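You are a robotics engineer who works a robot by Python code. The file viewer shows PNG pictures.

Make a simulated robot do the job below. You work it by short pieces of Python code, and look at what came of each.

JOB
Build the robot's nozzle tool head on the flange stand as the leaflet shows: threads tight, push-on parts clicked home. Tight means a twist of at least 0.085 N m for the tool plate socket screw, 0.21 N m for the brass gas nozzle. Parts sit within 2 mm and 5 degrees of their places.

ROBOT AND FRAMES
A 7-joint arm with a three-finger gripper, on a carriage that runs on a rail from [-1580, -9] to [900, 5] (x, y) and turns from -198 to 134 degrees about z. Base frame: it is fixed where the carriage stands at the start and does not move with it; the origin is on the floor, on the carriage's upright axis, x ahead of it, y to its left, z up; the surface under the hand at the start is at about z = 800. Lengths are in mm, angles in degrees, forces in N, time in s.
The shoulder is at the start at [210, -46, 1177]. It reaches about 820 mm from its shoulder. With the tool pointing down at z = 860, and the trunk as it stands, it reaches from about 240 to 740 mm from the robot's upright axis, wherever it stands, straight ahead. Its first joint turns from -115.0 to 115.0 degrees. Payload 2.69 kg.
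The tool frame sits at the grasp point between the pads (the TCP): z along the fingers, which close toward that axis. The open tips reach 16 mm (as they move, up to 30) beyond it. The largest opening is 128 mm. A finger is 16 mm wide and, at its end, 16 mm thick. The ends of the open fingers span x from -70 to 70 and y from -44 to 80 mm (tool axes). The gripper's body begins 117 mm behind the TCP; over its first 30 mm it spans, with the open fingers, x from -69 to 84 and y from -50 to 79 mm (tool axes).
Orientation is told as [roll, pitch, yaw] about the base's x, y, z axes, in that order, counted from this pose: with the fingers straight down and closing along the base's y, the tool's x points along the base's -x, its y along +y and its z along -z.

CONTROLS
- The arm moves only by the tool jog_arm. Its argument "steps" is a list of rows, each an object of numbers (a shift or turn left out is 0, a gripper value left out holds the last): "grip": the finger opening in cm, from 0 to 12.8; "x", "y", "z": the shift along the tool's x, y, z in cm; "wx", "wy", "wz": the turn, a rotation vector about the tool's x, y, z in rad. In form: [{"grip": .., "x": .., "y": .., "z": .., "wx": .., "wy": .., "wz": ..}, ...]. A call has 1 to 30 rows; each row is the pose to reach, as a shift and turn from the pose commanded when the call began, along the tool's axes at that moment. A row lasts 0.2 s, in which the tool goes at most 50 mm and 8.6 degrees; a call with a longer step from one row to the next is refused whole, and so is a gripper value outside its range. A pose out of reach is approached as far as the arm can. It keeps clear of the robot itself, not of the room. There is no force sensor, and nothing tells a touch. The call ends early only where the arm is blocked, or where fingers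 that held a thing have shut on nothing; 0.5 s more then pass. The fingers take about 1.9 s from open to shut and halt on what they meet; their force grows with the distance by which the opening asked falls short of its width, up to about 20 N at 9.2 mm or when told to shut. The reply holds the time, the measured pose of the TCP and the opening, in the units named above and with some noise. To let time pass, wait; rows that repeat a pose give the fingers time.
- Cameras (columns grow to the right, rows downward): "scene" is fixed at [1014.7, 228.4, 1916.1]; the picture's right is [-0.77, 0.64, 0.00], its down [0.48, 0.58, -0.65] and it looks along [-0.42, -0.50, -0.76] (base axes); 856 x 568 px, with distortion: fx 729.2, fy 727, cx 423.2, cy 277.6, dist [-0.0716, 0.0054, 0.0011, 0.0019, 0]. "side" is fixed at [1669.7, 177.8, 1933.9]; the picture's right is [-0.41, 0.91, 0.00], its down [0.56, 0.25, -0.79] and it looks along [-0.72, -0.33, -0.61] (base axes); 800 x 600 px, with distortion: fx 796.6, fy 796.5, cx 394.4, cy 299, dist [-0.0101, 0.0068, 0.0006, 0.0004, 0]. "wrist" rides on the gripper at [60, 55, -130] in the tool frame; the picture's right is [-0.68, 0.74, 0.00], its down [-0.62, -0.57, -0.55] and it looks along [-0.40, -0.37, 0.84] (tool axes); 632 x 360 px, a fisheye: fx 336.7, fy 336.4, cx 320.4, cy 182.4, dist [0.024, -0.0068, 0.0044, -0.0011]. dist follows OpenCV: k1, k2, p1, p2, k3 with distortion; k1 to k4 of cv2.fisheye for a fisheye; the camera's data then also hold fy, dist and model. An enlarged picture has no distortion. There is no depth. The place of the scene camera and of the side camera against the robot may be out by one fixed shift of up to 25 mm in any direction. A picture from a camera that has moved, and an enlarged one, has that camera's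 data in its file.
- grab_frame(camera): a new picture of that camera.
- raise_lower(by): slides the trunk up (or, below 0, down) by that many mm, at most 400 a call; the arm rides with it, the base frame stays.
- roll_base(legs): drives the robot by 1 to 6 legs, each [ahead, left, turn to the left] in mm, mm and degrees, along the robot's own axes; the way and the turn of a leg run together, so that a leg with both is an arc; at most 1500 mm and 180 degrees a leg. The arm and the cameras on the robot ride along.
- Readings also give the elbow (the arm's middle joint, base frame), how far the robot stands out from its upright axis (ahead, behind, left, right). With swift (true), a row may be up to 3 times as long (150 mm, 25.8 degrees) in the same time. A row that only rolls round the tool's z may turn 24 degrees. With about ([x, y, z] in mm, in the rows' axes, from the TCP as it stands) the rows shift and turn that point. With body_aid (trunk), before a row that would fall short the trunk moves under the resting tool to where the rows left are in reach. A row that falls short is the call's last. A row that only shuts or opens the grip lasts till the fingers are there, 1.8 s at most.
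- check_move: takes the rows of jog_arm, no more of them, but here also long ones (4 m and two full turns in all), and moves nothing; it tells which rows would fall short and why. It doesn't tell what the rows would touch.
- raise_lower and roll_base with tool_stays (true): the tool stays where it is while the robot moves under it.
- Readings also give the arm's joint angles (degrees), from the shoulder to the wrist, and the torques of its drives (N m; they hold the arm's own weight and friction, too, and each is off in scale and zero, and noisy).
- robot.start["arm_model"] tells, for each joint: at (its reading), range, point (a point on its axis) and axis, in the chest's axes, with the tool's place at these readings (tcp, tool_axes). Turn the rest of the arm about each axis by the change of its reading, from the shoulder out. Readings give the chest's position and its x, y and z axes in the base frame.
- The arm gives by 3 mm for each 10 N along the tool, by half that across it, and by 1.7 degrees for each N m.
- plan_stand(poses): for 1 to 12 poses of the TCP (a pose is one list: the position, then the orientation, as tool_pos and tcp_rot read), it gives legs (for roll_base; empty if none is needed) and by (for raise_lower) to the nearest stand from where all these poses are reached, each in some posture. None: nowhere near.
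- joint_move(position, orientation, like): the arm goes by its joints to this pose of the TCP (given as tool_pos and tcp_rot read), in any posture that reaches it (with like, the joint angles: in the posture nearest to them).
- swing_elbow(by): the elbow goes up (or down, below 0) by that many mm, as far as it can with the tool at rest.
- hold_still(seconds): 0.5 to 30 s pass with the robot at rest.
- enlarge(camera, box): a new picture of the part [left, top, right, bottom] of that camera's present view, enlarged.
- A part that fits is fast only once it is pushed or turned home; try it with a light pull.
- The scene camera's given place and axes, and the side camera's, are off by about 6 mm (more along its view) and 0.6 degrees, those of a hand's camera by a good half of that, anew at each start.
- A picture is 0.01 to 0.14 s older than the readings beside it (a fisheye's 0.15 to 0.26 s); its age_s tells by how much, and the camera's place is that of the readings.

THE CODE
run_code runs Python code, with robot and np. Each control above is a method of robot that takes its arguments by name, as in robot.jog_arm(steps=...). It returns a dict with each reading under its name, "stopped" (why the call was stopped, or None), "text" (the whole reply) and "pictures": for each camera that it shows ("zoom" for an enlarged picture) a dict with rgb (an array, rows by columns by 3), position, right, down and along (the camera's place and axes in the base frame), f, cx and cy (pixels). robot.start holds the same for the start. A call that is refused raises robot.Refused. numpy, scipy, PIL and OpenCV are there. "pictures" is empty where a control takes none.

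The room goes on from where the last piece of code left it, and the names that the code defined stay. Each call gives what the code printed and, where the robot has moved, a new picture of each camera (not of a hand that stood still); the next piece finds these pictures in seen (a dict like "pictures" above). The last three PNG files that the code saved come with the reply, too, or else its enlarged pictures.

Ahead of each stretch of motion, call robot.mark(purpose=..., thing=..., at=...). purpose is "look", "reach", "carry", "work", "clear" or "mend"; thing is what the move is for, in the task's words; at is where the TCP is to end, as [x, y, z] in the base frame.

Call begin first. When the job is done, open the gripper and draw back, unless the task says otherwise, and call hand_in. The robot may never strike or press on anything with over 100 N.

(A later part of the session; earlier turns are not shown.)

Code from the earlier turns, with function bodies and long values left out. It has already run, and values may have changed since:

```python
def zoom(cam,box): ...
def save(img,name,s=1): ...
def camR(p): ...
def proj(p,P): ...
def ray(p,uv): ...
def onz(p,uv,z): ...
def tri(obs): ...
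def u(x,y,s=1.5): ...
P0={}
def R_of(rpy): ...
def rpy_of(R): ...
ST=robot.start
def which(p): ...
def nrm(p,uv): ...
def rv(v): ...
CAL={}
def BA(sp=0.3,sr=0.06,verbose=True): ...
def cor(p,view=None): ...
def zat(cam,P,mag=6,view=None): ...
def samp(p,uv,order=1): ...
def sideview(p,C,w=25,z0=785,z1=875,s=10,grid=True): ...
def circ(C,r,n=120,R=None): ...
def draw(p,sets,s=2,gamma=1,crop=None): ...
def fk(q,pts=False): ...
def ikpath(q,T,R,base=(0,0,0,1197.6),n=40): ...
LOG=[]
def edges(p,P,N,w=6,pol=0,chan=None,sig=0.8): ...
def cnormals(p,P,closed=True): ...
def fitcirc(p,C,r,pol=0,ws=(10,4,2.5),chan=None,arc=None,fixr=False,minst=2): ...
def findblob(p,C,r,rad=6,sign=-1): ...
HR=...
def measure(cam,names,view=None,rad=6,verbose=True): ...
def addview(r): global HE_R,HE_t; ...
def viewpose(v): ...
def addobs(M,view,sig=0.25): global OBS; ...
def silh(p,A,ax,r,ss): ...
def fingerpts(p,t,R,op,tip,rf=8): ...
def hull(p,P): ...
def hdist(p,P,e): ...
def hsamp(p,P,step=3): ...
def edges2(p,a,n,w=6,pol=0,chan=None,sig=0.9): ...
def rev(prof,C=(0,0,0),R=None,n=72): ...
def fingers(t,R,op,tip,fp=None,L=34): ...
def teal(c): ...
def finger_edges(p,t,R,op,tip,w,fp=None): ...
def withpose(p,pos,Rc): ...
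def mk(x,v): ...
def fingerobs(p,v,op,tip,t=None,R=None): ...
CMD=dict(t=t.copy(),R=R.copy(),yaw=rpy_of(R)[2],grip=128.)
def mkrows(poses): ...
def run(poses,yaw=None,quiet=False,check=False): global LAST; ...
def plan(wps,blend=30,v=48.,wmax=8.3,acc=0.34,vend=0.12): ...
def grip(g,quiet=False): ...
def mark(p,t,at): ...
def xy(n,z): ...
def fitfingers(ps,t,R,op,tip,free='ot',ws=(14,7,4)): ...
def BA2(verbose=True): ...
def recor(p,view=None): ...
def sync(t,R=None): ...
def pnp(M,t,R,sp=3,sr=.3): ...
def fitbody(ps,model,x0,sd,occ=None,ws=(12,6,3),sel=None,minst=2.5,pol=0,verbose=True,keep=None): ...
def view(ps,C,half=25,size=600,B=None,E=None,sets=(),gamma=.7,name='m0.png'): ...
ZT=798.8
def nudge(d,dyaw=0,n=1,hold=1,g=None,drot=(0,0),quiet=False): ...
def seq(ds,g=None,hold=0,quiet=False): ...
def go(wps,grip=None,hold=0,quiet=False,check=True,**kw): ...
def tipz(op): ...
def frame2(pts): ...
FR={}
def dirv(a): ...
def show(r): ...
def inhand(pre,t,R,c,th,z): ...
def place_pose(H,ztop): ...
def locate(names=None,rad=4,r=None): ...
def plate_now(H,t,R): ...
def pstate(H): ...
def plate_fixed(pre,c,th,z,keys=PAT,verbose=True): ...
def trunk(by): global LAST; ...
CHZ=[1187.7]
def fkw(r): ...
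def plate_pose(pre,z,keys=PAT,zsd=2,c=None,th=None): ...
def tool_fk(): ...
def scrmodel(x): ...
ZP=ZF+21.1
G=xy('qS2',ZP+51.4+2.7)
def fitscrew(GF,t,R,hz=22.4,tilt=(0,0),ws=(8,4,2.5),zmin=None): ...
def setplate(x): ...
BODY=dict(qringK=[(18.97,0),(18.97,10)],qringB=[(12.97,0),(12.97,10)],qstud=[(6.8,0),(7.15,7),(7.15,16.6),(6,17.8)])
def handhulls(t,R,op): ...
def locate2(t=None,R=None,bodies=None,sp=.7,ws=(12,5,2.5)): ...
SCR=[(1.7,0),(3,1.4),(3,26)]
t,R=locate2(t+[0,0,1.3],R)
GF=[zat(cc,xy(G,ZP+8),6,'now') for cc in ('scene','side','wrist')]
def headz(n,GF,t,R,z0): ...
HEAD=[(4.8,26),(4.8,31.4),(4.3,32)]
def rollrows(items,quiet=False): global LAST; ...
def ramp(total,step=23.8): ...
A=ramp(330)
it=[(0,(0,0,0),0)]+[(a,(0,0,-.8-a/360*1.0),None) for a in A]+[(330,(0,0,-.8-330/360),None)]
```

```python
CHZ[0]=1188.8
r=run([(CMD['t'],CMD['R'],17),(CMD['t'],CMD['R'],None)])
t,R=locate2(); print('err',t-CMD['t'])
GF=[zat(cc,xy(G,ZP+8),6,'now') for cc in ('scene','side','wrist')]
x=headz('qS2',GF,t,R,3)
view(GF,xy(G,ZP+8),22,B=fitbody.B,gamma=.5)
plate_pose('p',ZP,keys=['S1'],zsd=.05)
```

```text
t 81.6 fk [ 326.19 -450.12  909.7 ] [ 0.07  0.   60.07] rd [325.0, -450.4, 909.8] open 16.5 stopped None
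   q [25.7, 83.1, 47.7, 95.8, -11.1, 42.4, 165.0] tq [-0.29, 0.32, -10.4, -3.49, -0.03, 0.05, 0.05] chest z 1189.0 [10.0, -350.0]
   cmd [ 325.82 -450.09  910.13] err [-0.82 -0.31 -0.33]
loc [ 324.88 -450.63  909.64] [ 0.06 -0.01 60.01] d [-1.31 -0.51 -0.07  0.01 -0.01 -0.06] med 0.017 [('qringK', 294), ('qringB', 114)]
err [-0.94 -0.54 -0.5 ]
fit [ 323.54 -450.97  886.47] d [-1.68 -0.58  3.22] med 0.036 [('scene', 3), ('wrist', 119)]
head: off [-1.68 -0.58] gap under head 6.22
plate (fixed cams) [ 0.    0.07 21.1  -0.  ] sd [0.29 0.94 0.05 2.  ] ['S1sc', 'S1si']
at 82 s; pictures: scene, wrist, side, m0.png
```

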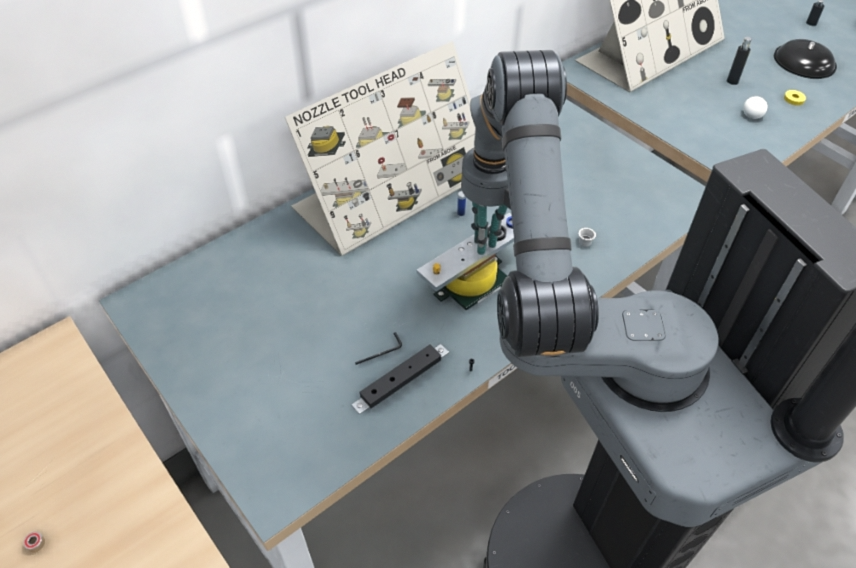

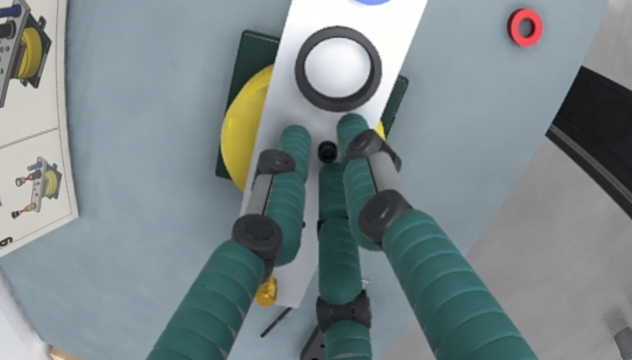

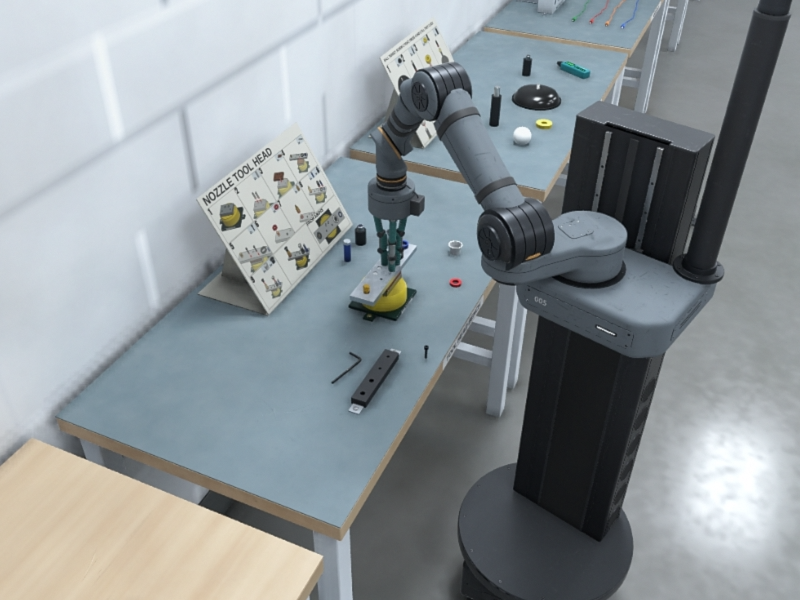

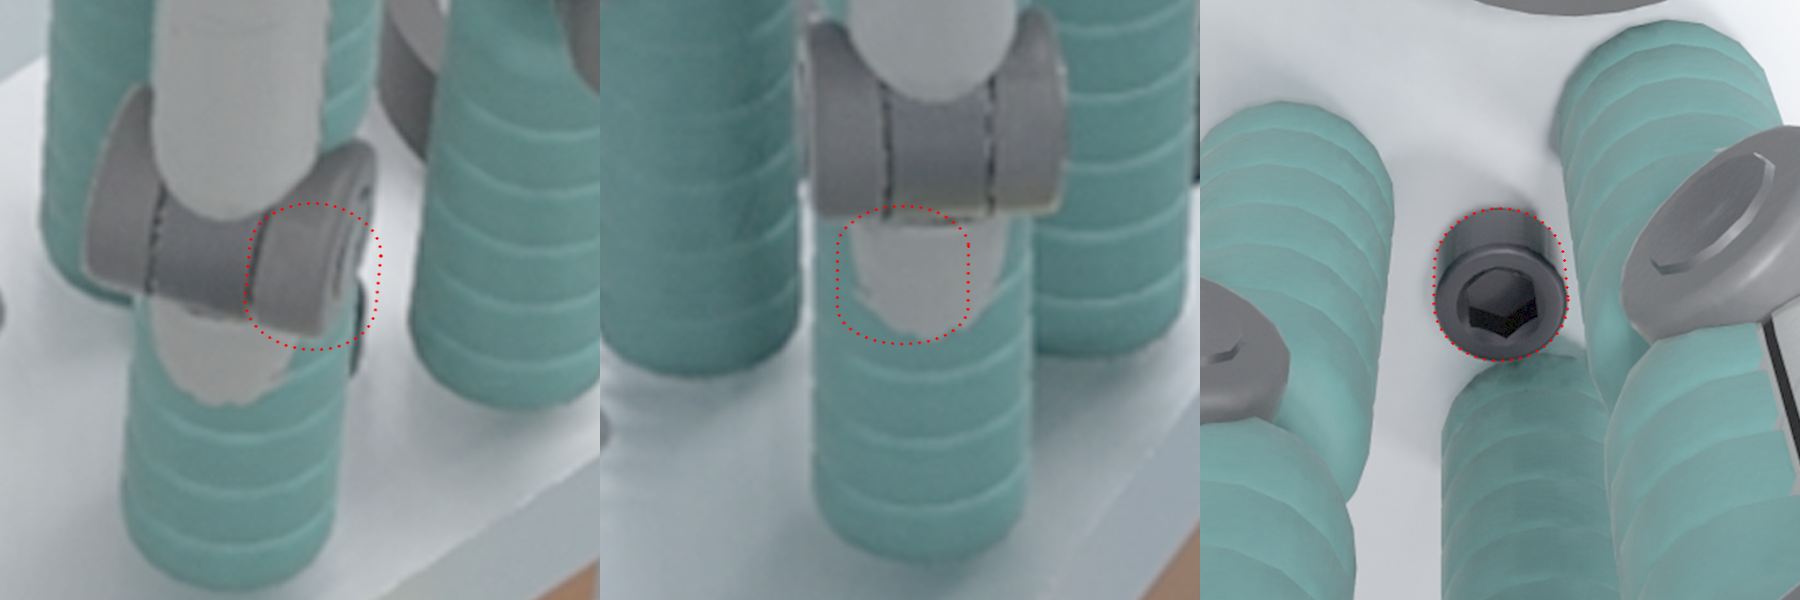

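```python
G=xy('scr1',851.2)
mark('reach','second tool plate socket screw',G)
r=go([(xy(CMD['t'],945),None,None),(xy(G,925),-135,26),(G+[.6,0,0],-135,None)],blend=[18,35],hold=3,wmax=19)
t,R=locate2(bodies=['qstud'])
GF=[zat(cc,xy(G,820),6,'now') for cc in ('scene','side','wrist')]
x=fitbody(GF[2:],lambda x:[rev(SCR,xy(x,ZT)),rev(HEAD,xy(x,ZT))],G[:2],[3,3],pol=1,occ=fingers(t,R,25.5,tipz(25.5),L=70))
print('screw - axis',xy(x,828)-(t+R@[0,0,22]),'err',t-CMD['t'])
view(GF,xy(G,820),30,B=fitbody.B)
def gap(n,z0,cams=('scene','side'),name='m1.png'):
    t,R=CAL['tools']['now']; ps=[zat(cc,P0[n]+[0,0,5],6,'now') for cc in cams]
    x=fitbody(ps,lambda x:[rev(HEAD,[x[0],x[1],x[2]-26])],np.r_[P0[n][:2],ZP+z0],[.03,.03,3],pol=1,occ=[circ(P0[n],2.8)],ws=(8,4,2.5))
    print(n,'gap under head %.2f'%(x[2]-ZP)); view(ps,P0[n]+[0,0,5],15,400,B=fitbody.B,gamma=.5,name=name)
gap('qS2',3)
```

```text
Traceback (most recent call last):
  File "code62", line 4, in <module>
    r=go([(xy(CMD['t'],945),None,None),(xy(G,925),-135,26),(G+[.6,0,0],-135,None)],blend=[18,35],hold=3,wmax=19)
  File "code31", line 7, in go
    return run(ps,y,quiet,check)
  File "code20", line 18, in run
    r=robot.jog_arm(steps=rows); LAST=r; LOG.append({k:v for k,v in r.items() if k!='pictures'})
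Refused: row 3 steps farther than a row can; nothing moved
at 82 s; pictures: scene, wrist, side
```

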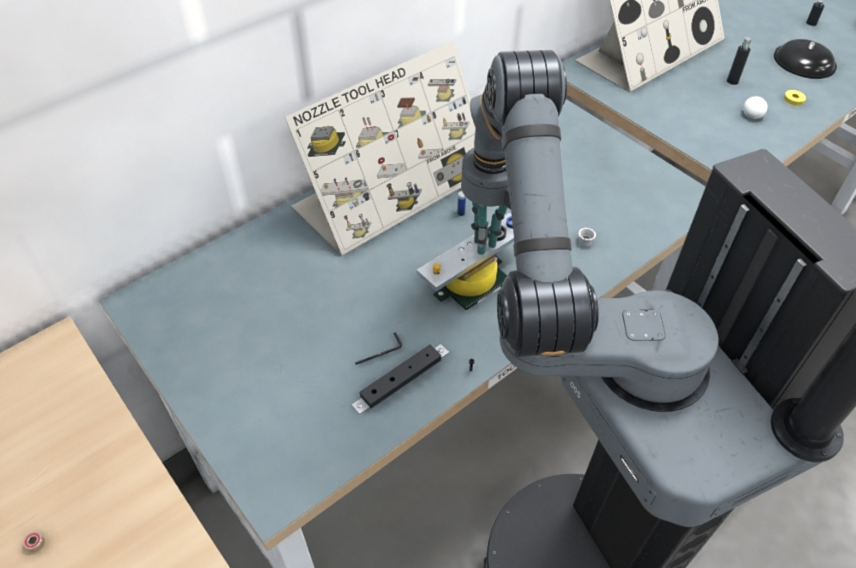

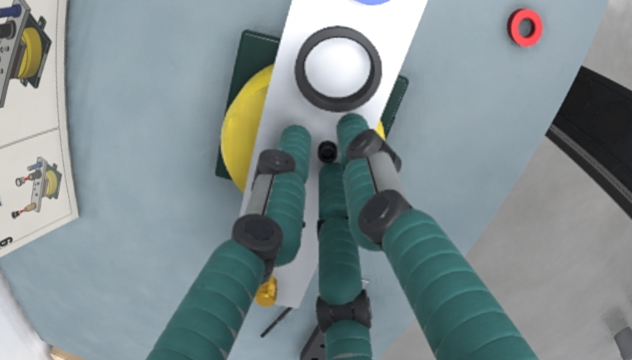

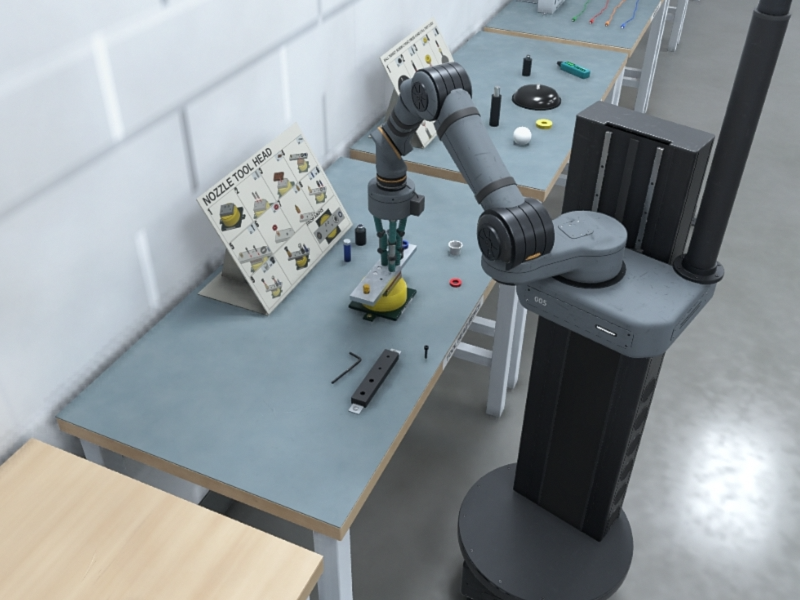

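```python
r=go([(xy(CMD['t'],945),-290,None),(xy(G,925),-160,26),(G+[.6,0,0],-135,None)],blend=[18,35],hold=3)
t,R=locate2(bodies=['qstud'])
GF=[zat(cc,xy(G,820),6,'now') for cc in ('scene','side','wrist')]
x=fitbody(GF[2:],lambda x:[rev(SCR,xy(x,ZT)),rev(HEAD,xy(x,ZT))],G[:2],[3,3],pol=1,occ=fingers(t,R,25.5,tipz(25.5),L=70))
print('screw - axis',xy(x,828)-(t+R@[0,0,22]),'err',t-CMD['t'])
view(GF,xy(G,820),30,B=fitbody.B)
def gap(n,z0,cams=('scene','side'),name='m1.png'):
    t,R=CAL['tools']['now']; ps=[zat(cc,P0[n]+[0,0,5],6,'now') for cc in cams]
    x=fitbody(ps,lambda x:[rev(HEAD,[x[0],x[1],x[2]-26])],np.r_[P0[n][:2],ZP+z0],[.03,.03,3],pol=1,occ=[circ(P0[n],2.8)],ws=(8,4,2.5))
    print(n,'gap under head %.2f'%(x[2]-ZP)); view(ps,P0[n]+[0,0,5],15,400,B=fitbody.B,gamma=.5,name=name)
gap('qS2',3)
```

```text
t 87.0 fk [ 495.01 -290.8   850.79] [  -0.15    0.01 -135.16] rd [495.7, -292.4, 849.7] open 25.9 stopped None
   q [-12.9, 106.9, 46.7, 128.5, -2.9, 5.6, 26.0] tq [0.26, -0.06, -8.56, -1.23, -0.13, 0.13, 0.06] chest z 1189.2 [310.0, -360.0]
   cmd [ 495.67 -290.94  851.2 ] err [ 0.03 -1.46 -1.5 ]
loc [ 495.84 -289.98  849.86] [  -0.14    0.03 -135.3 ] d [ 0.83  0.83 -0.93  0.01 -0.02 -0.13] med 0.095 [('qstud', 114), ('r1', 48), ('r2', 60)]
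fit [ 495.08 -291.02] d [ 0.01 -0.08] med 0.060 [('wrist', 85), ('wrist', 109)]
screw - axis [-0.73 -1.09  0.14] err [ 0.17  0.96 -1.34]
fit [ 325.23 -450.41  883.35] d [ 0.   -0.02  0.1 ] med 0.033 [('side', 45)]
qS2 gap under head 3.10
at 87 s; pictures: scene, wrist, side, m0.png, m1.png
```

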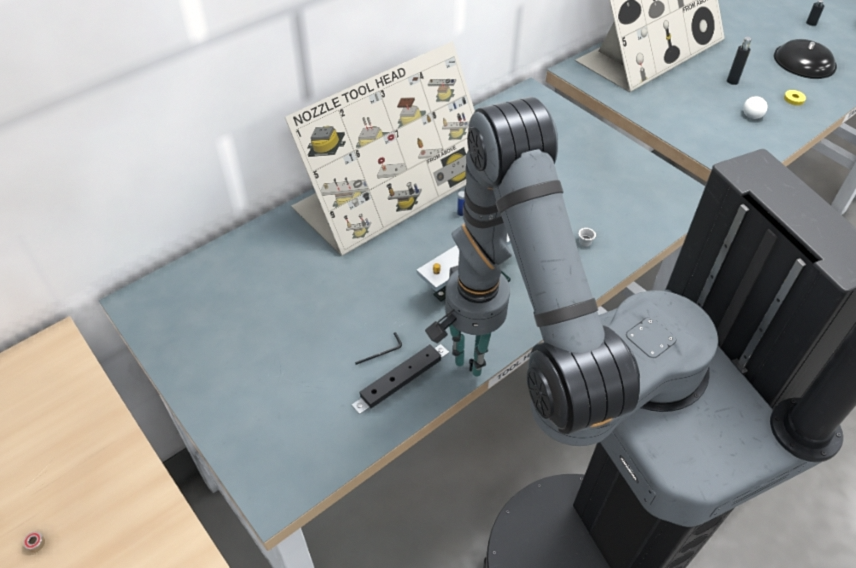

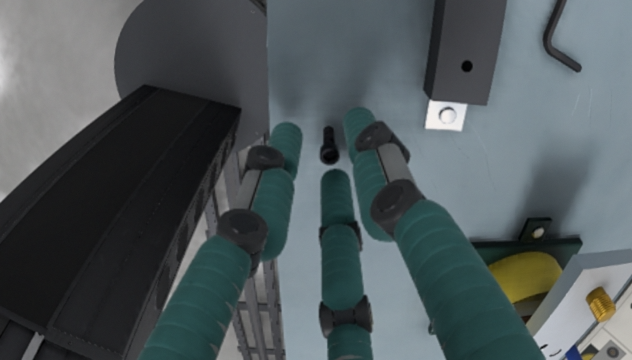

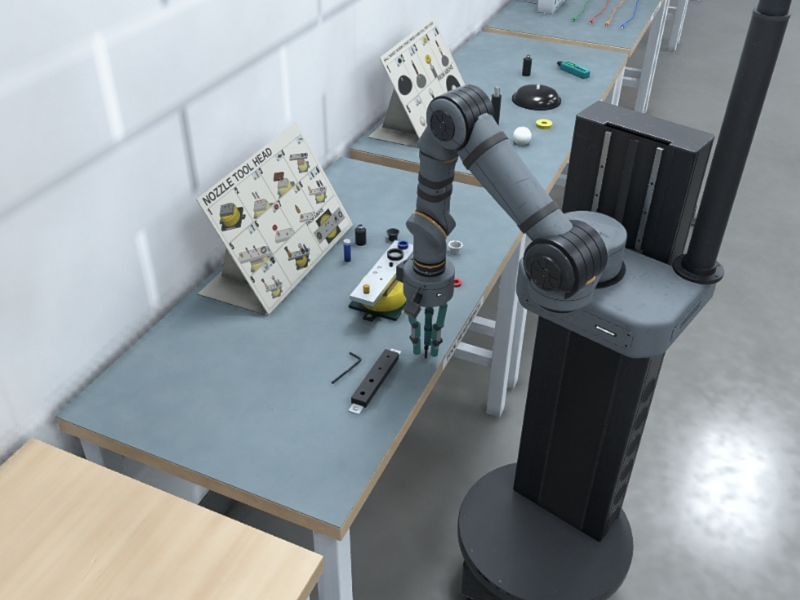

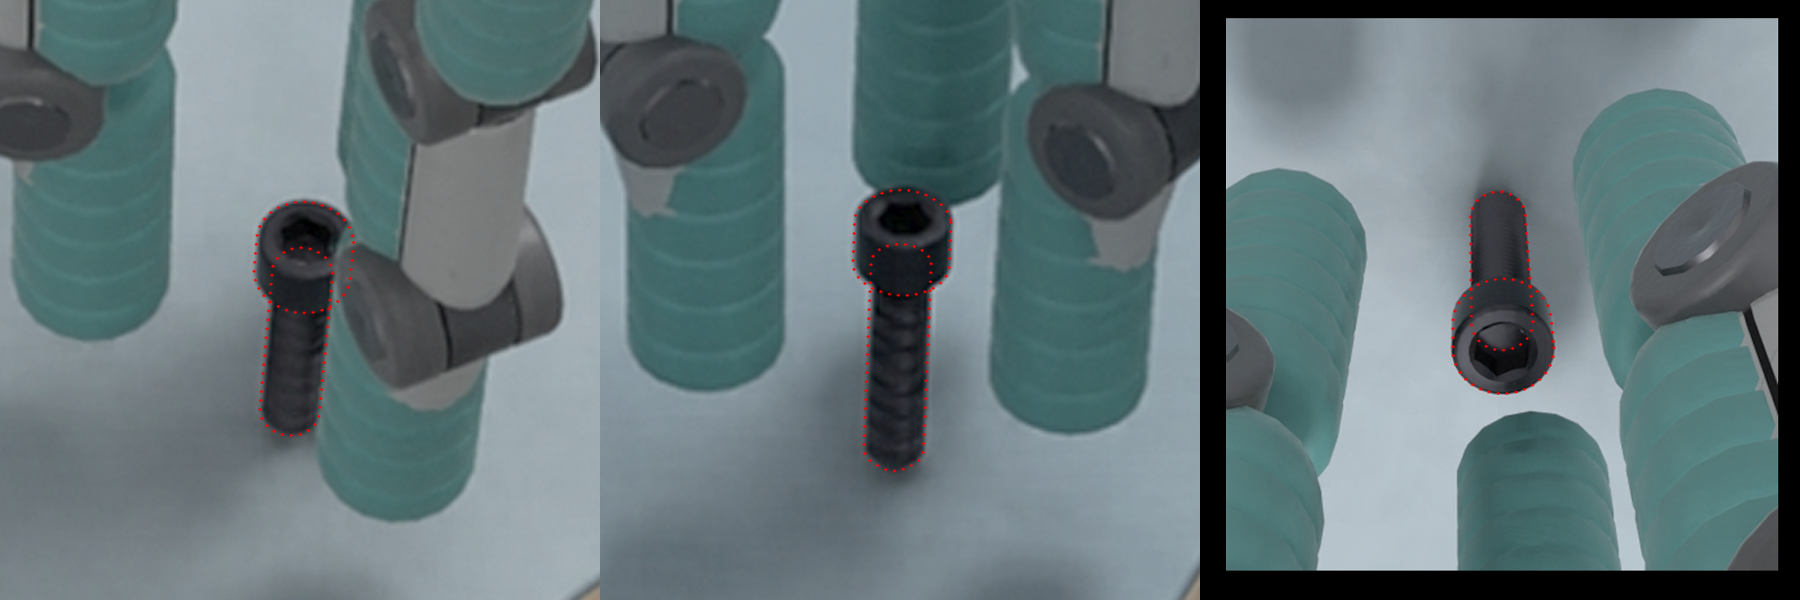

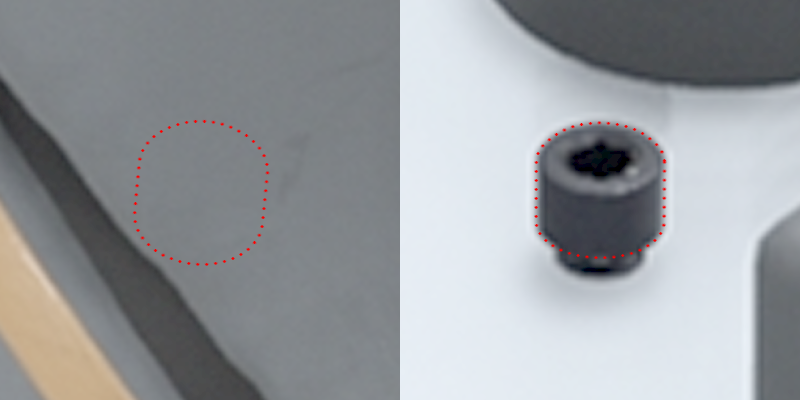

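```python
T=CMD['t']+[-.5,-.6,0]
r=run([(T,CMD['R'],18),(T,CMD['R'],None),(T,CMD['R'],0)])
t,R=locate2(bodies=['qstud']); print('axis-screw',t+R@[0,0,22]-xy('scr1',828))
assert 8<r['opening']<10.6
HZ=t[2]-827.8
G=xy('qS1',ZP+HZ+29+3.7)+[.6,.2,0]
mark('carry','second tool plate socket screw',G-[0,0,24])
r=go([(xy(CMD['t'],945),-95,None),(xy(G,975),20,None),(G,30,None)],blend=[55,25],hold=3)
HR.pop('qS1')
t,R=locate2()
GF=[zat(cc,xy(G,ZP+16),6,'now') for cc in ('scene','side','wrist')]
x=fitbody(GF,scrmodel,np.r_[t+R@[0,0,HZ-.7],0,0],[.1,.1,1,3,3],pol=1,occ=fingers(t,R,8.4,27.5,L=70)+[circ(P0['qS1'],3.5)],ws=(6,4,2.5))
tip=x[:3]-rv([x[3],x[4],0])@[0,0,29]; print(R.T@(x[:3]-t),R.T@(tip-t),'tip-hole',tip-P0['qS1'],'err',t-CMD['t'])
view(GF,xy(G,ZP+16),22,B=fitbody.B,sets=[circ(P0['qS1'],3.4,30)],gamma=.5)
```

```text
t 88.4 fk [ 494.93 -291.25  851.05] [  -0.17    0.05 -135.16] rd [495.2, -292.7, 849.8] open 9.5 stopped None
   q [-12.8, 106.8, 46.7, 128.4, -3.0, 5.8, 26.0] tq [-0.08, -0.2, -8.18, -1.21, -0.01, 0.08, 0.01] chest z 1189.1 [310.0, -360.0]
   cmd [ 495.17 -291.54  851.2 ] err [ 0.03 -1.16 -1.4 ]
loc [ 495.02 -291.37  849.74] [  -0.21    0.04 -135.27] d [ 0.09 -0.11 -1.32  0.02  0.03 -0.11] med 0.085 [('qstud', 114), ('r1', 49), ('r2', 61), ('qS1', 25)]
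axis-screw [-0.09 -0.36 -0.26]
t 93.7 fk [ 379.71 -449.88  934.19] [-0.03 -0.05 30.  ] rd [378.7, -450.1, 933.9] open 9.5 stopped None
   q [20.9, 81.6, 42.2, 100.4, -11.2, 43.5, -159.1] tq [0.17, 0.41, -9.7, -3.93, 0.0, 0.01, 0.03] chest z 1189.9 [330.0, -10.0]
   cmd [ 379.82 -449.72  934.89] err [-1.12 -0.38 -0.99]
loc [ 378.79 -450.39  934.53] [-0.01  0.01 29.84] d [-0.92 -0.51  0.34 -0.01  0.06 -0.16] med 0.023 [('qringK', 169), ('r1', 23)]
fit [ 379.08 -450.42  913.29   -0.57    0.68] d [ 0.29 -0.02 -0.   -0.57  0.68] med 0.029 [('scene', 43), ('side', 38), ('wrist', 31), ('wrist', 2)]
[-0.24 -0.17 21.24] [ 0.2  -0.23 50.24] tip-hole [-0.49 -0.79  4.05] err [-1.03 -0.67 -0.35]
at 94 s; pictures: scene, wrist, side, m0.png
```

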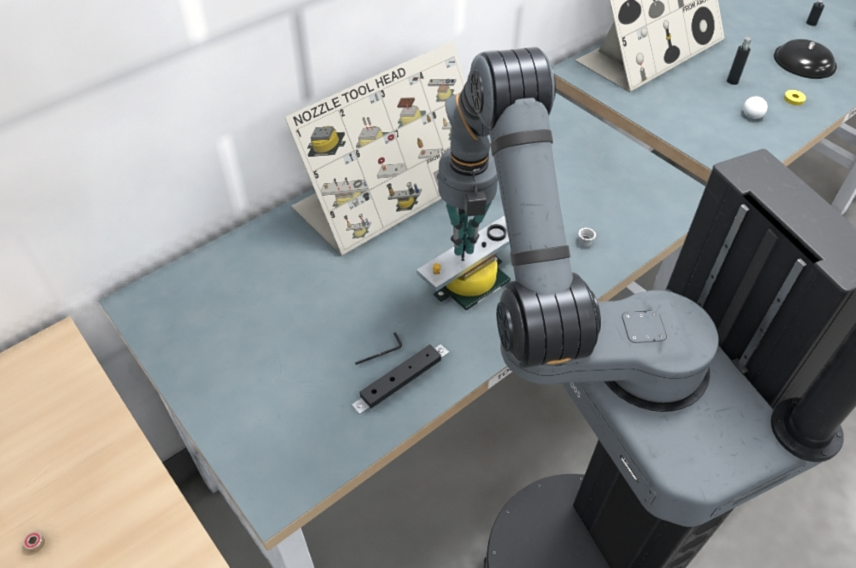

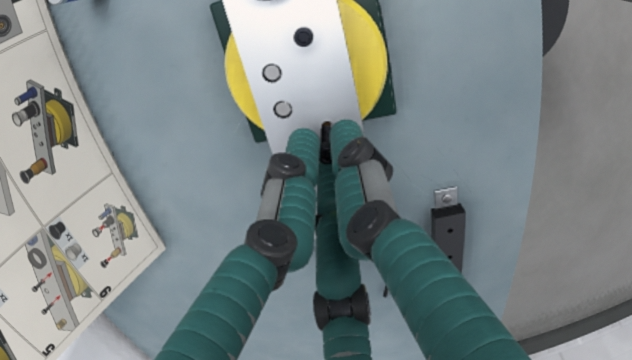

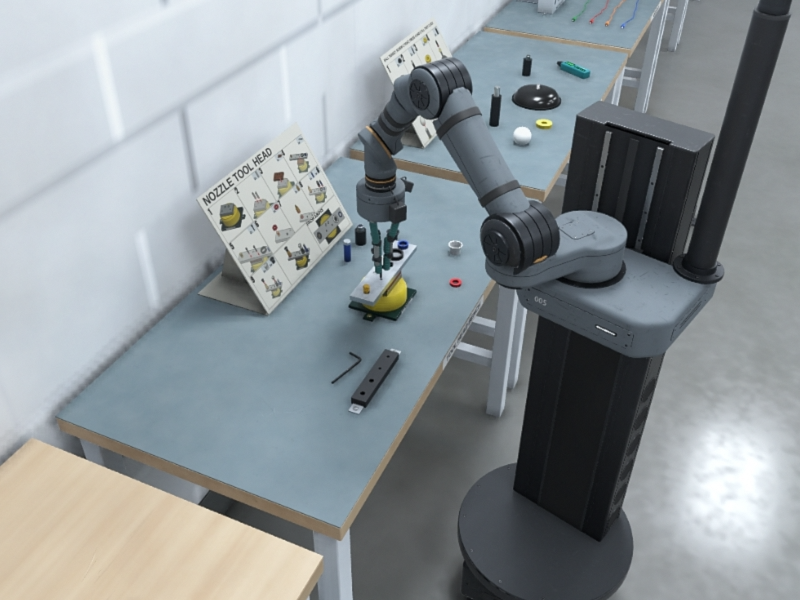

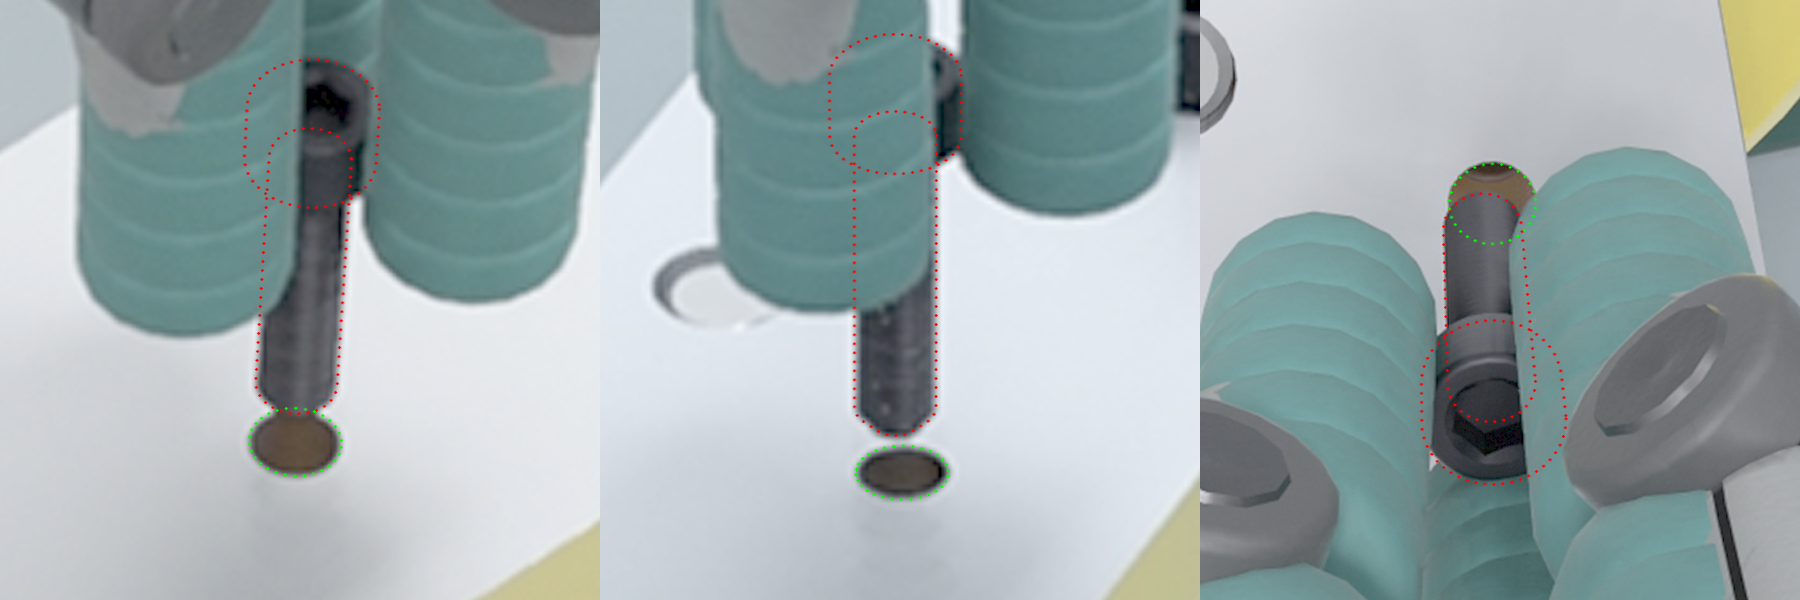

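```python
r=seq([(.25,.5,-1.5),(.25,.5,-4),(.25,.5,-6.5),(.2,.4,-10)],hold=1)
t,R=tool_fk(); assert t[2]-CMD['t'][2]<1.5
r=seq([(0,0,-4.5),(0,0,-9)],g=17,quiet=True)
r=seq([(0,-.1,-5)],hold=3)
t,R=locate2(); print('err',t-CMD['t'])
def gapw(n,z0):
    t,R=CAL['tools']['now']; ps=[zat(cc,P0[n]+[0,0,5],6,'now') for cc in ('scene','wrist')]; op=LAST['opening']
    x=fitbody(ps[1:],lambda x:[rev(HEAD,P0[n]+[0,0,x[0]-26])],[z0],[3],pol=1,occ=[circ(P0[n],2.8)]+handhulls(t,R,op),ws=(6,4,2.5),verbose=False); a=x[0]
    x=fitbody(ps[:1],lambda x:[rev(HEAD,P0[n]+[0,0,x[0]-26])],[a],[3],pol=1,occ=[circ(P0[n],2.8)]+handhulls(t,R,op),ws=(6,4,2.5),verbose=False)
    print(n,'gap wrist %.2f scene %.2f (%d)'%(a,x[0],sum(len(e[2]) for e in fitbody.E)),'tips over plate %.2f'%(t[2]-27.5-ZP)); view(ps,P0[n]+[0,0,5],18,500,B=fitbody.B,gamma=.5)
gapw('qS1',4)
```

```text
t 94.8 fk [ 380.52 -449.66  923.01] [ 0.   -0.04 30.  ] rd [378.4, -450.4, 922.8] open 9.5 stopped None
   q [20.6, 81.8, 43.8, 100.5, -10.7, 41.5, -158.4] tq [-0.3, 0.66, -10.15, -3.57, 0.1, -0.01, 0.07] chest z 1189.9 [330.0, -20.0]
   cmd [ 380.02 -449.32  924.89] err [-1.62 -1.08 -2.09]
t 96.6 fk [ 380.55 -450.08  910.72] [-0.03 -0.05 29.91] rd [379.2, -450.8, 911.4] open 17.3 stopped None
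   q [20.4, 82.0, 45.7, 100.3, -10.1, 39.5, -157.8] tq [-0.16, 0.35, -10.12, -3.38, -0.03, 0.04, 0.05] chest z 1189.9 [330.0, -20.0]
   cmd [ 380.02 -449.42  910.89] err [-0.82 -1.38  0.51]
loc [ 379.45 -450.27  910.85] [-0.02 -0.04 29.91] d [-1.1  -0.18  0.13  0.    0.01  0.  ] med 0.018 [('qringK', 178)]
err [-0.57 -0.85 -0.04]
qS1 gap wrist 3.95 scene 3.94 (25) tips over plate 3.10
at 97 s; pictures: scene, wrist, side, m0.png
```

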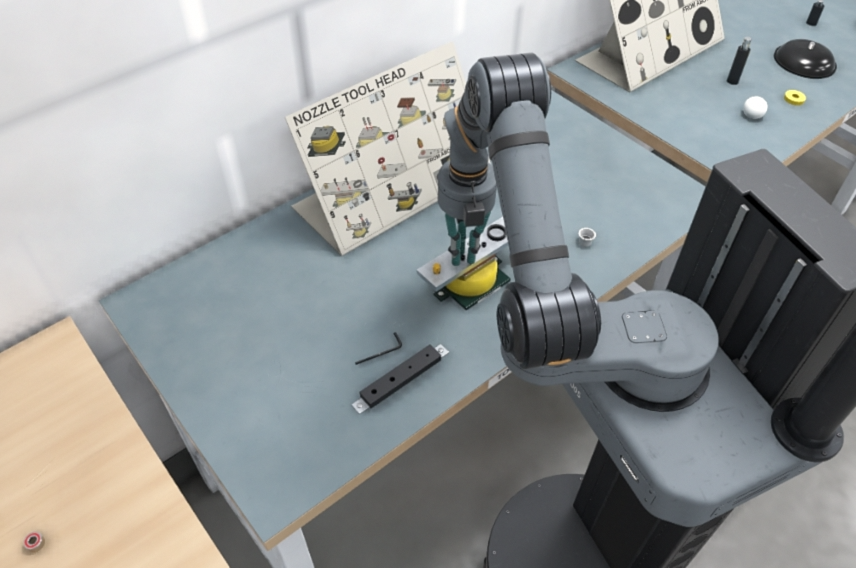

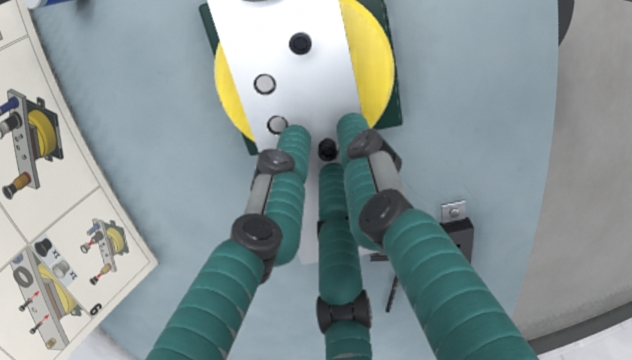

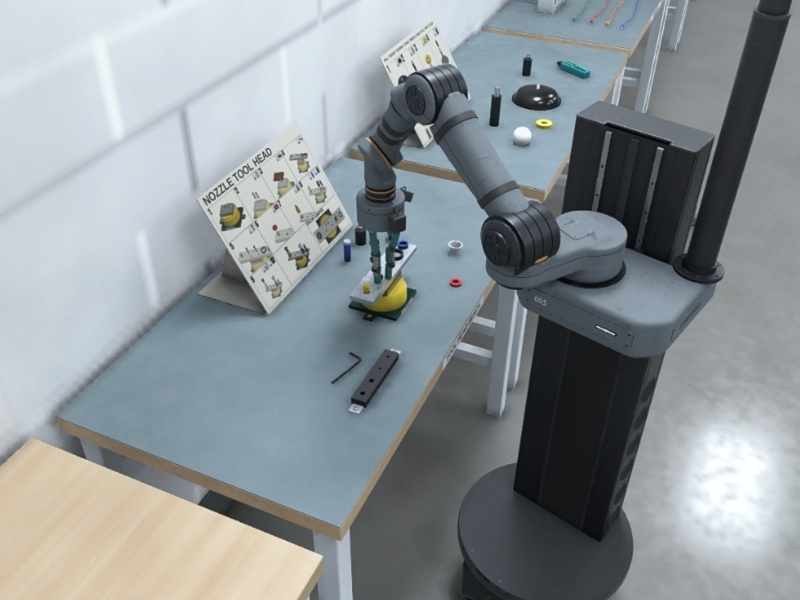

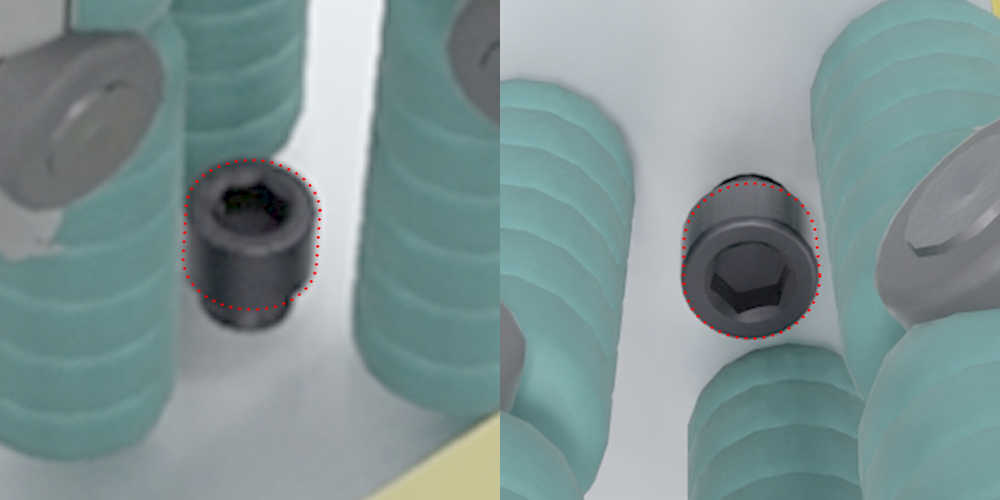

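```python
def stroke(total,dz,press=0,quiet=False,step=23.8):
    A=ramp(total,step)
    return rollrows([(0,(0,0,0),0)]+[(a,(0,0,-press+dz*a/total),None) for a in A],quiet)
def back(total,zend,op,lift=0,hold=2):
    dz=zend-CMD['t'][2]; A=ramp(total)
    it=[(0,(0,0,0),op)]+[(-a,(0,0,dz+ (lift if i<len(A)-1 else 0)),None) for i,a in enumerate(A)]
    return rollrows(it+[it[-1]]*hold,True)
mark('work','second tool plate socket screw',xy('qS1',908.8))
stroke(330,-.9,.6); back(330,910.3,17,lift=.5); t,R=locate2(); gapw('qS1',3.1)
stroke(330,-.9); back(330,909.9,17,lift=.7); t,R=locate2(); gapw('qS1',2.2)
```

```text
t 100.7 fk [ 379.64 -449.86  910.01] [ 0.27  0.17 59.79] rd [379.7, -450.2, 908.8] open 9.7 stopped None
   q [4.2, 98.1, 52.3, 84.8, -13.5, 49.8, 169.9] tq [0.02, -0.62, -9.17, -2.92, 0.09, 0.47, 0.06] chest z 1189.4 [0.0, -350.0]
loc [ 378.79 -443.85  924.66] [-0.19  0.   30.13] d [-0.92  4.34 15.79  0.   -0.01 -0.01] med 0.167 [('qringK', 123)]
qS1 gap wrist 3.86 scene 3.07 (25) tips over plate 16.91
t 108.7 fk [ 379.44 -449.53  907.69] [ 0.18 -0.02 60.02] rd [378.9, -450.6, 908.6] open 9.7 stopped None
   q [4.0, 98.4, 52.8, 84.3, -13.4, 50.0, 169.4] tq [0.13, 0.33, -11.24, -3.97, -0.09, 0.06, 0.02] chest z 1189.9 [0.0, -350.0]
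loc [ 381.41 -447.23  920.52] [ 0.08 -0.1  30.27] d [ 0.4   2.19 11.35  0.    0.01 -0.  ] med 0.123 [('qringK', 107)]
qS1 gap wrist 1.91 scene 2.30 (34) tips over plate 12.77
at 113 s; pictures: scene, wrist, side, m0.png
```

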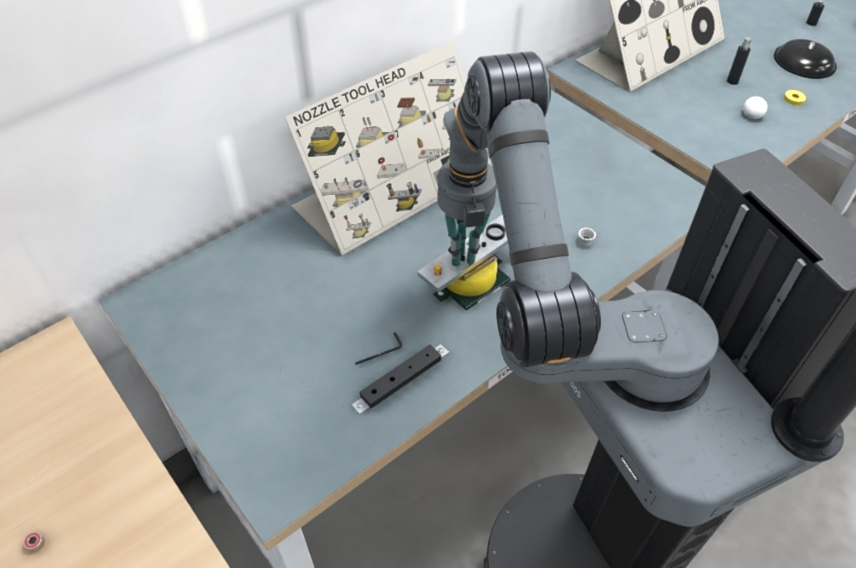

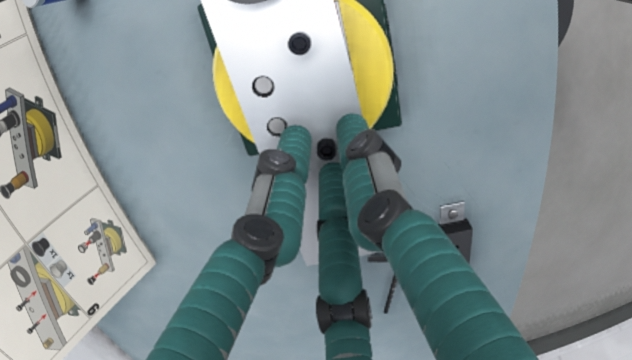

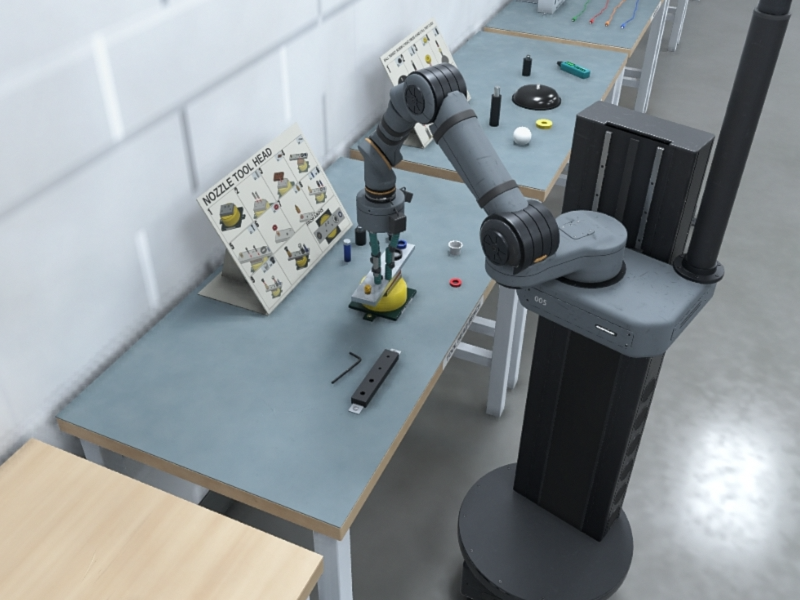

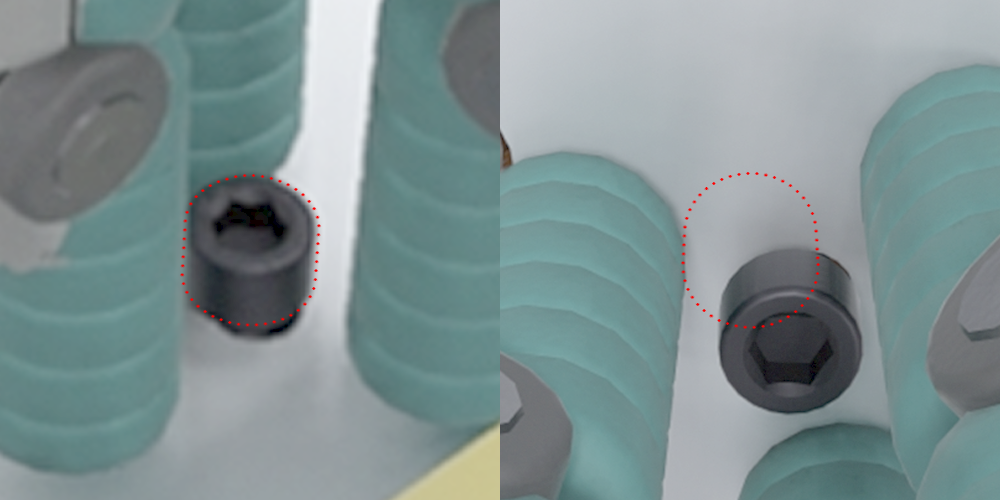

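```python
UV=dict(qstud=(85.1,0),qringK=(-68.08,0),qringB=(-112.12,0))
def plate_bodies(x,names=UV):
    return [rev(BODY[n],xy(FR[''][0]+x[:2],ZP)+rv([0,0,FR[''][1]+x[2]])@np.r_[UV[n],0]) for n in names]
def box(x,u0,u1,z0,z1): return np.array([xy(FR[''][0]+x[:2],z)+rv([0,0,FR[''][1]+x[2]])@[a,b,0] for a in (u0,u1) for b in (-28,28) for z in (z0,z1)])
t,R=tool_fk()
ps=[zat(cc,xy(FR[''][0],ZP)+[-10,0,0],5.5,'now') for cc in ('scene','side')]
occ=handhulls(t,R,17)
x=fitbody(ps,plate_bodies,[0,0,2.],[2,2,3],occ=occ,ws=(16,8,4,3))
view(ps,xy(FR[''][0],ZP)+[-10,0,0],125,900,B=fitbody.B+[box(x,-130,110,ZP-12,ZP)])
save(zat('wrist',xy(FR[''][0],ZP),3,'now'),'m1.png',1.5)
for l in LOG[-4:]: print(fkw(l),l['joint torques'])
```

```text
fit [ 0.29 -0.08  2.41] d [ 0.29 -0.08  0.41] med 0.059 [('scene', 120), ('scene', 220), ('scene', 16), ('side', 97), ('side', 61), ('side', 73)]
(array([ 379.64, -449.86,  910.01]), array([ 0.27,  0.17, 59.79])) [0.02, -0.62, -9.17, -2.92, 0.09, 0.47, 0.06]
(array([ 379.71, -448.19,  908.87]), array([-0.19,  0.01, 30.14])) [-0.32, 0.54, -9.77, -3.69, -0.02, 0.06, 0.05]
(array([ 379.44, -449.53,  907.69]), array([ 0.18, -0.02, 60.02])) [0.13, 0.33, -11.24, -3.97, -0.09, 0.06, 0.02]
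(array([ 381.01, -449.42,  909.17]), array([ 0.07, -0.11, 30.27])) [-0.41, 0.19, -10.13, -3.83, -0.11, 0.08, 0.07]
at 113 s; pictures: m0.png, m1.png
```

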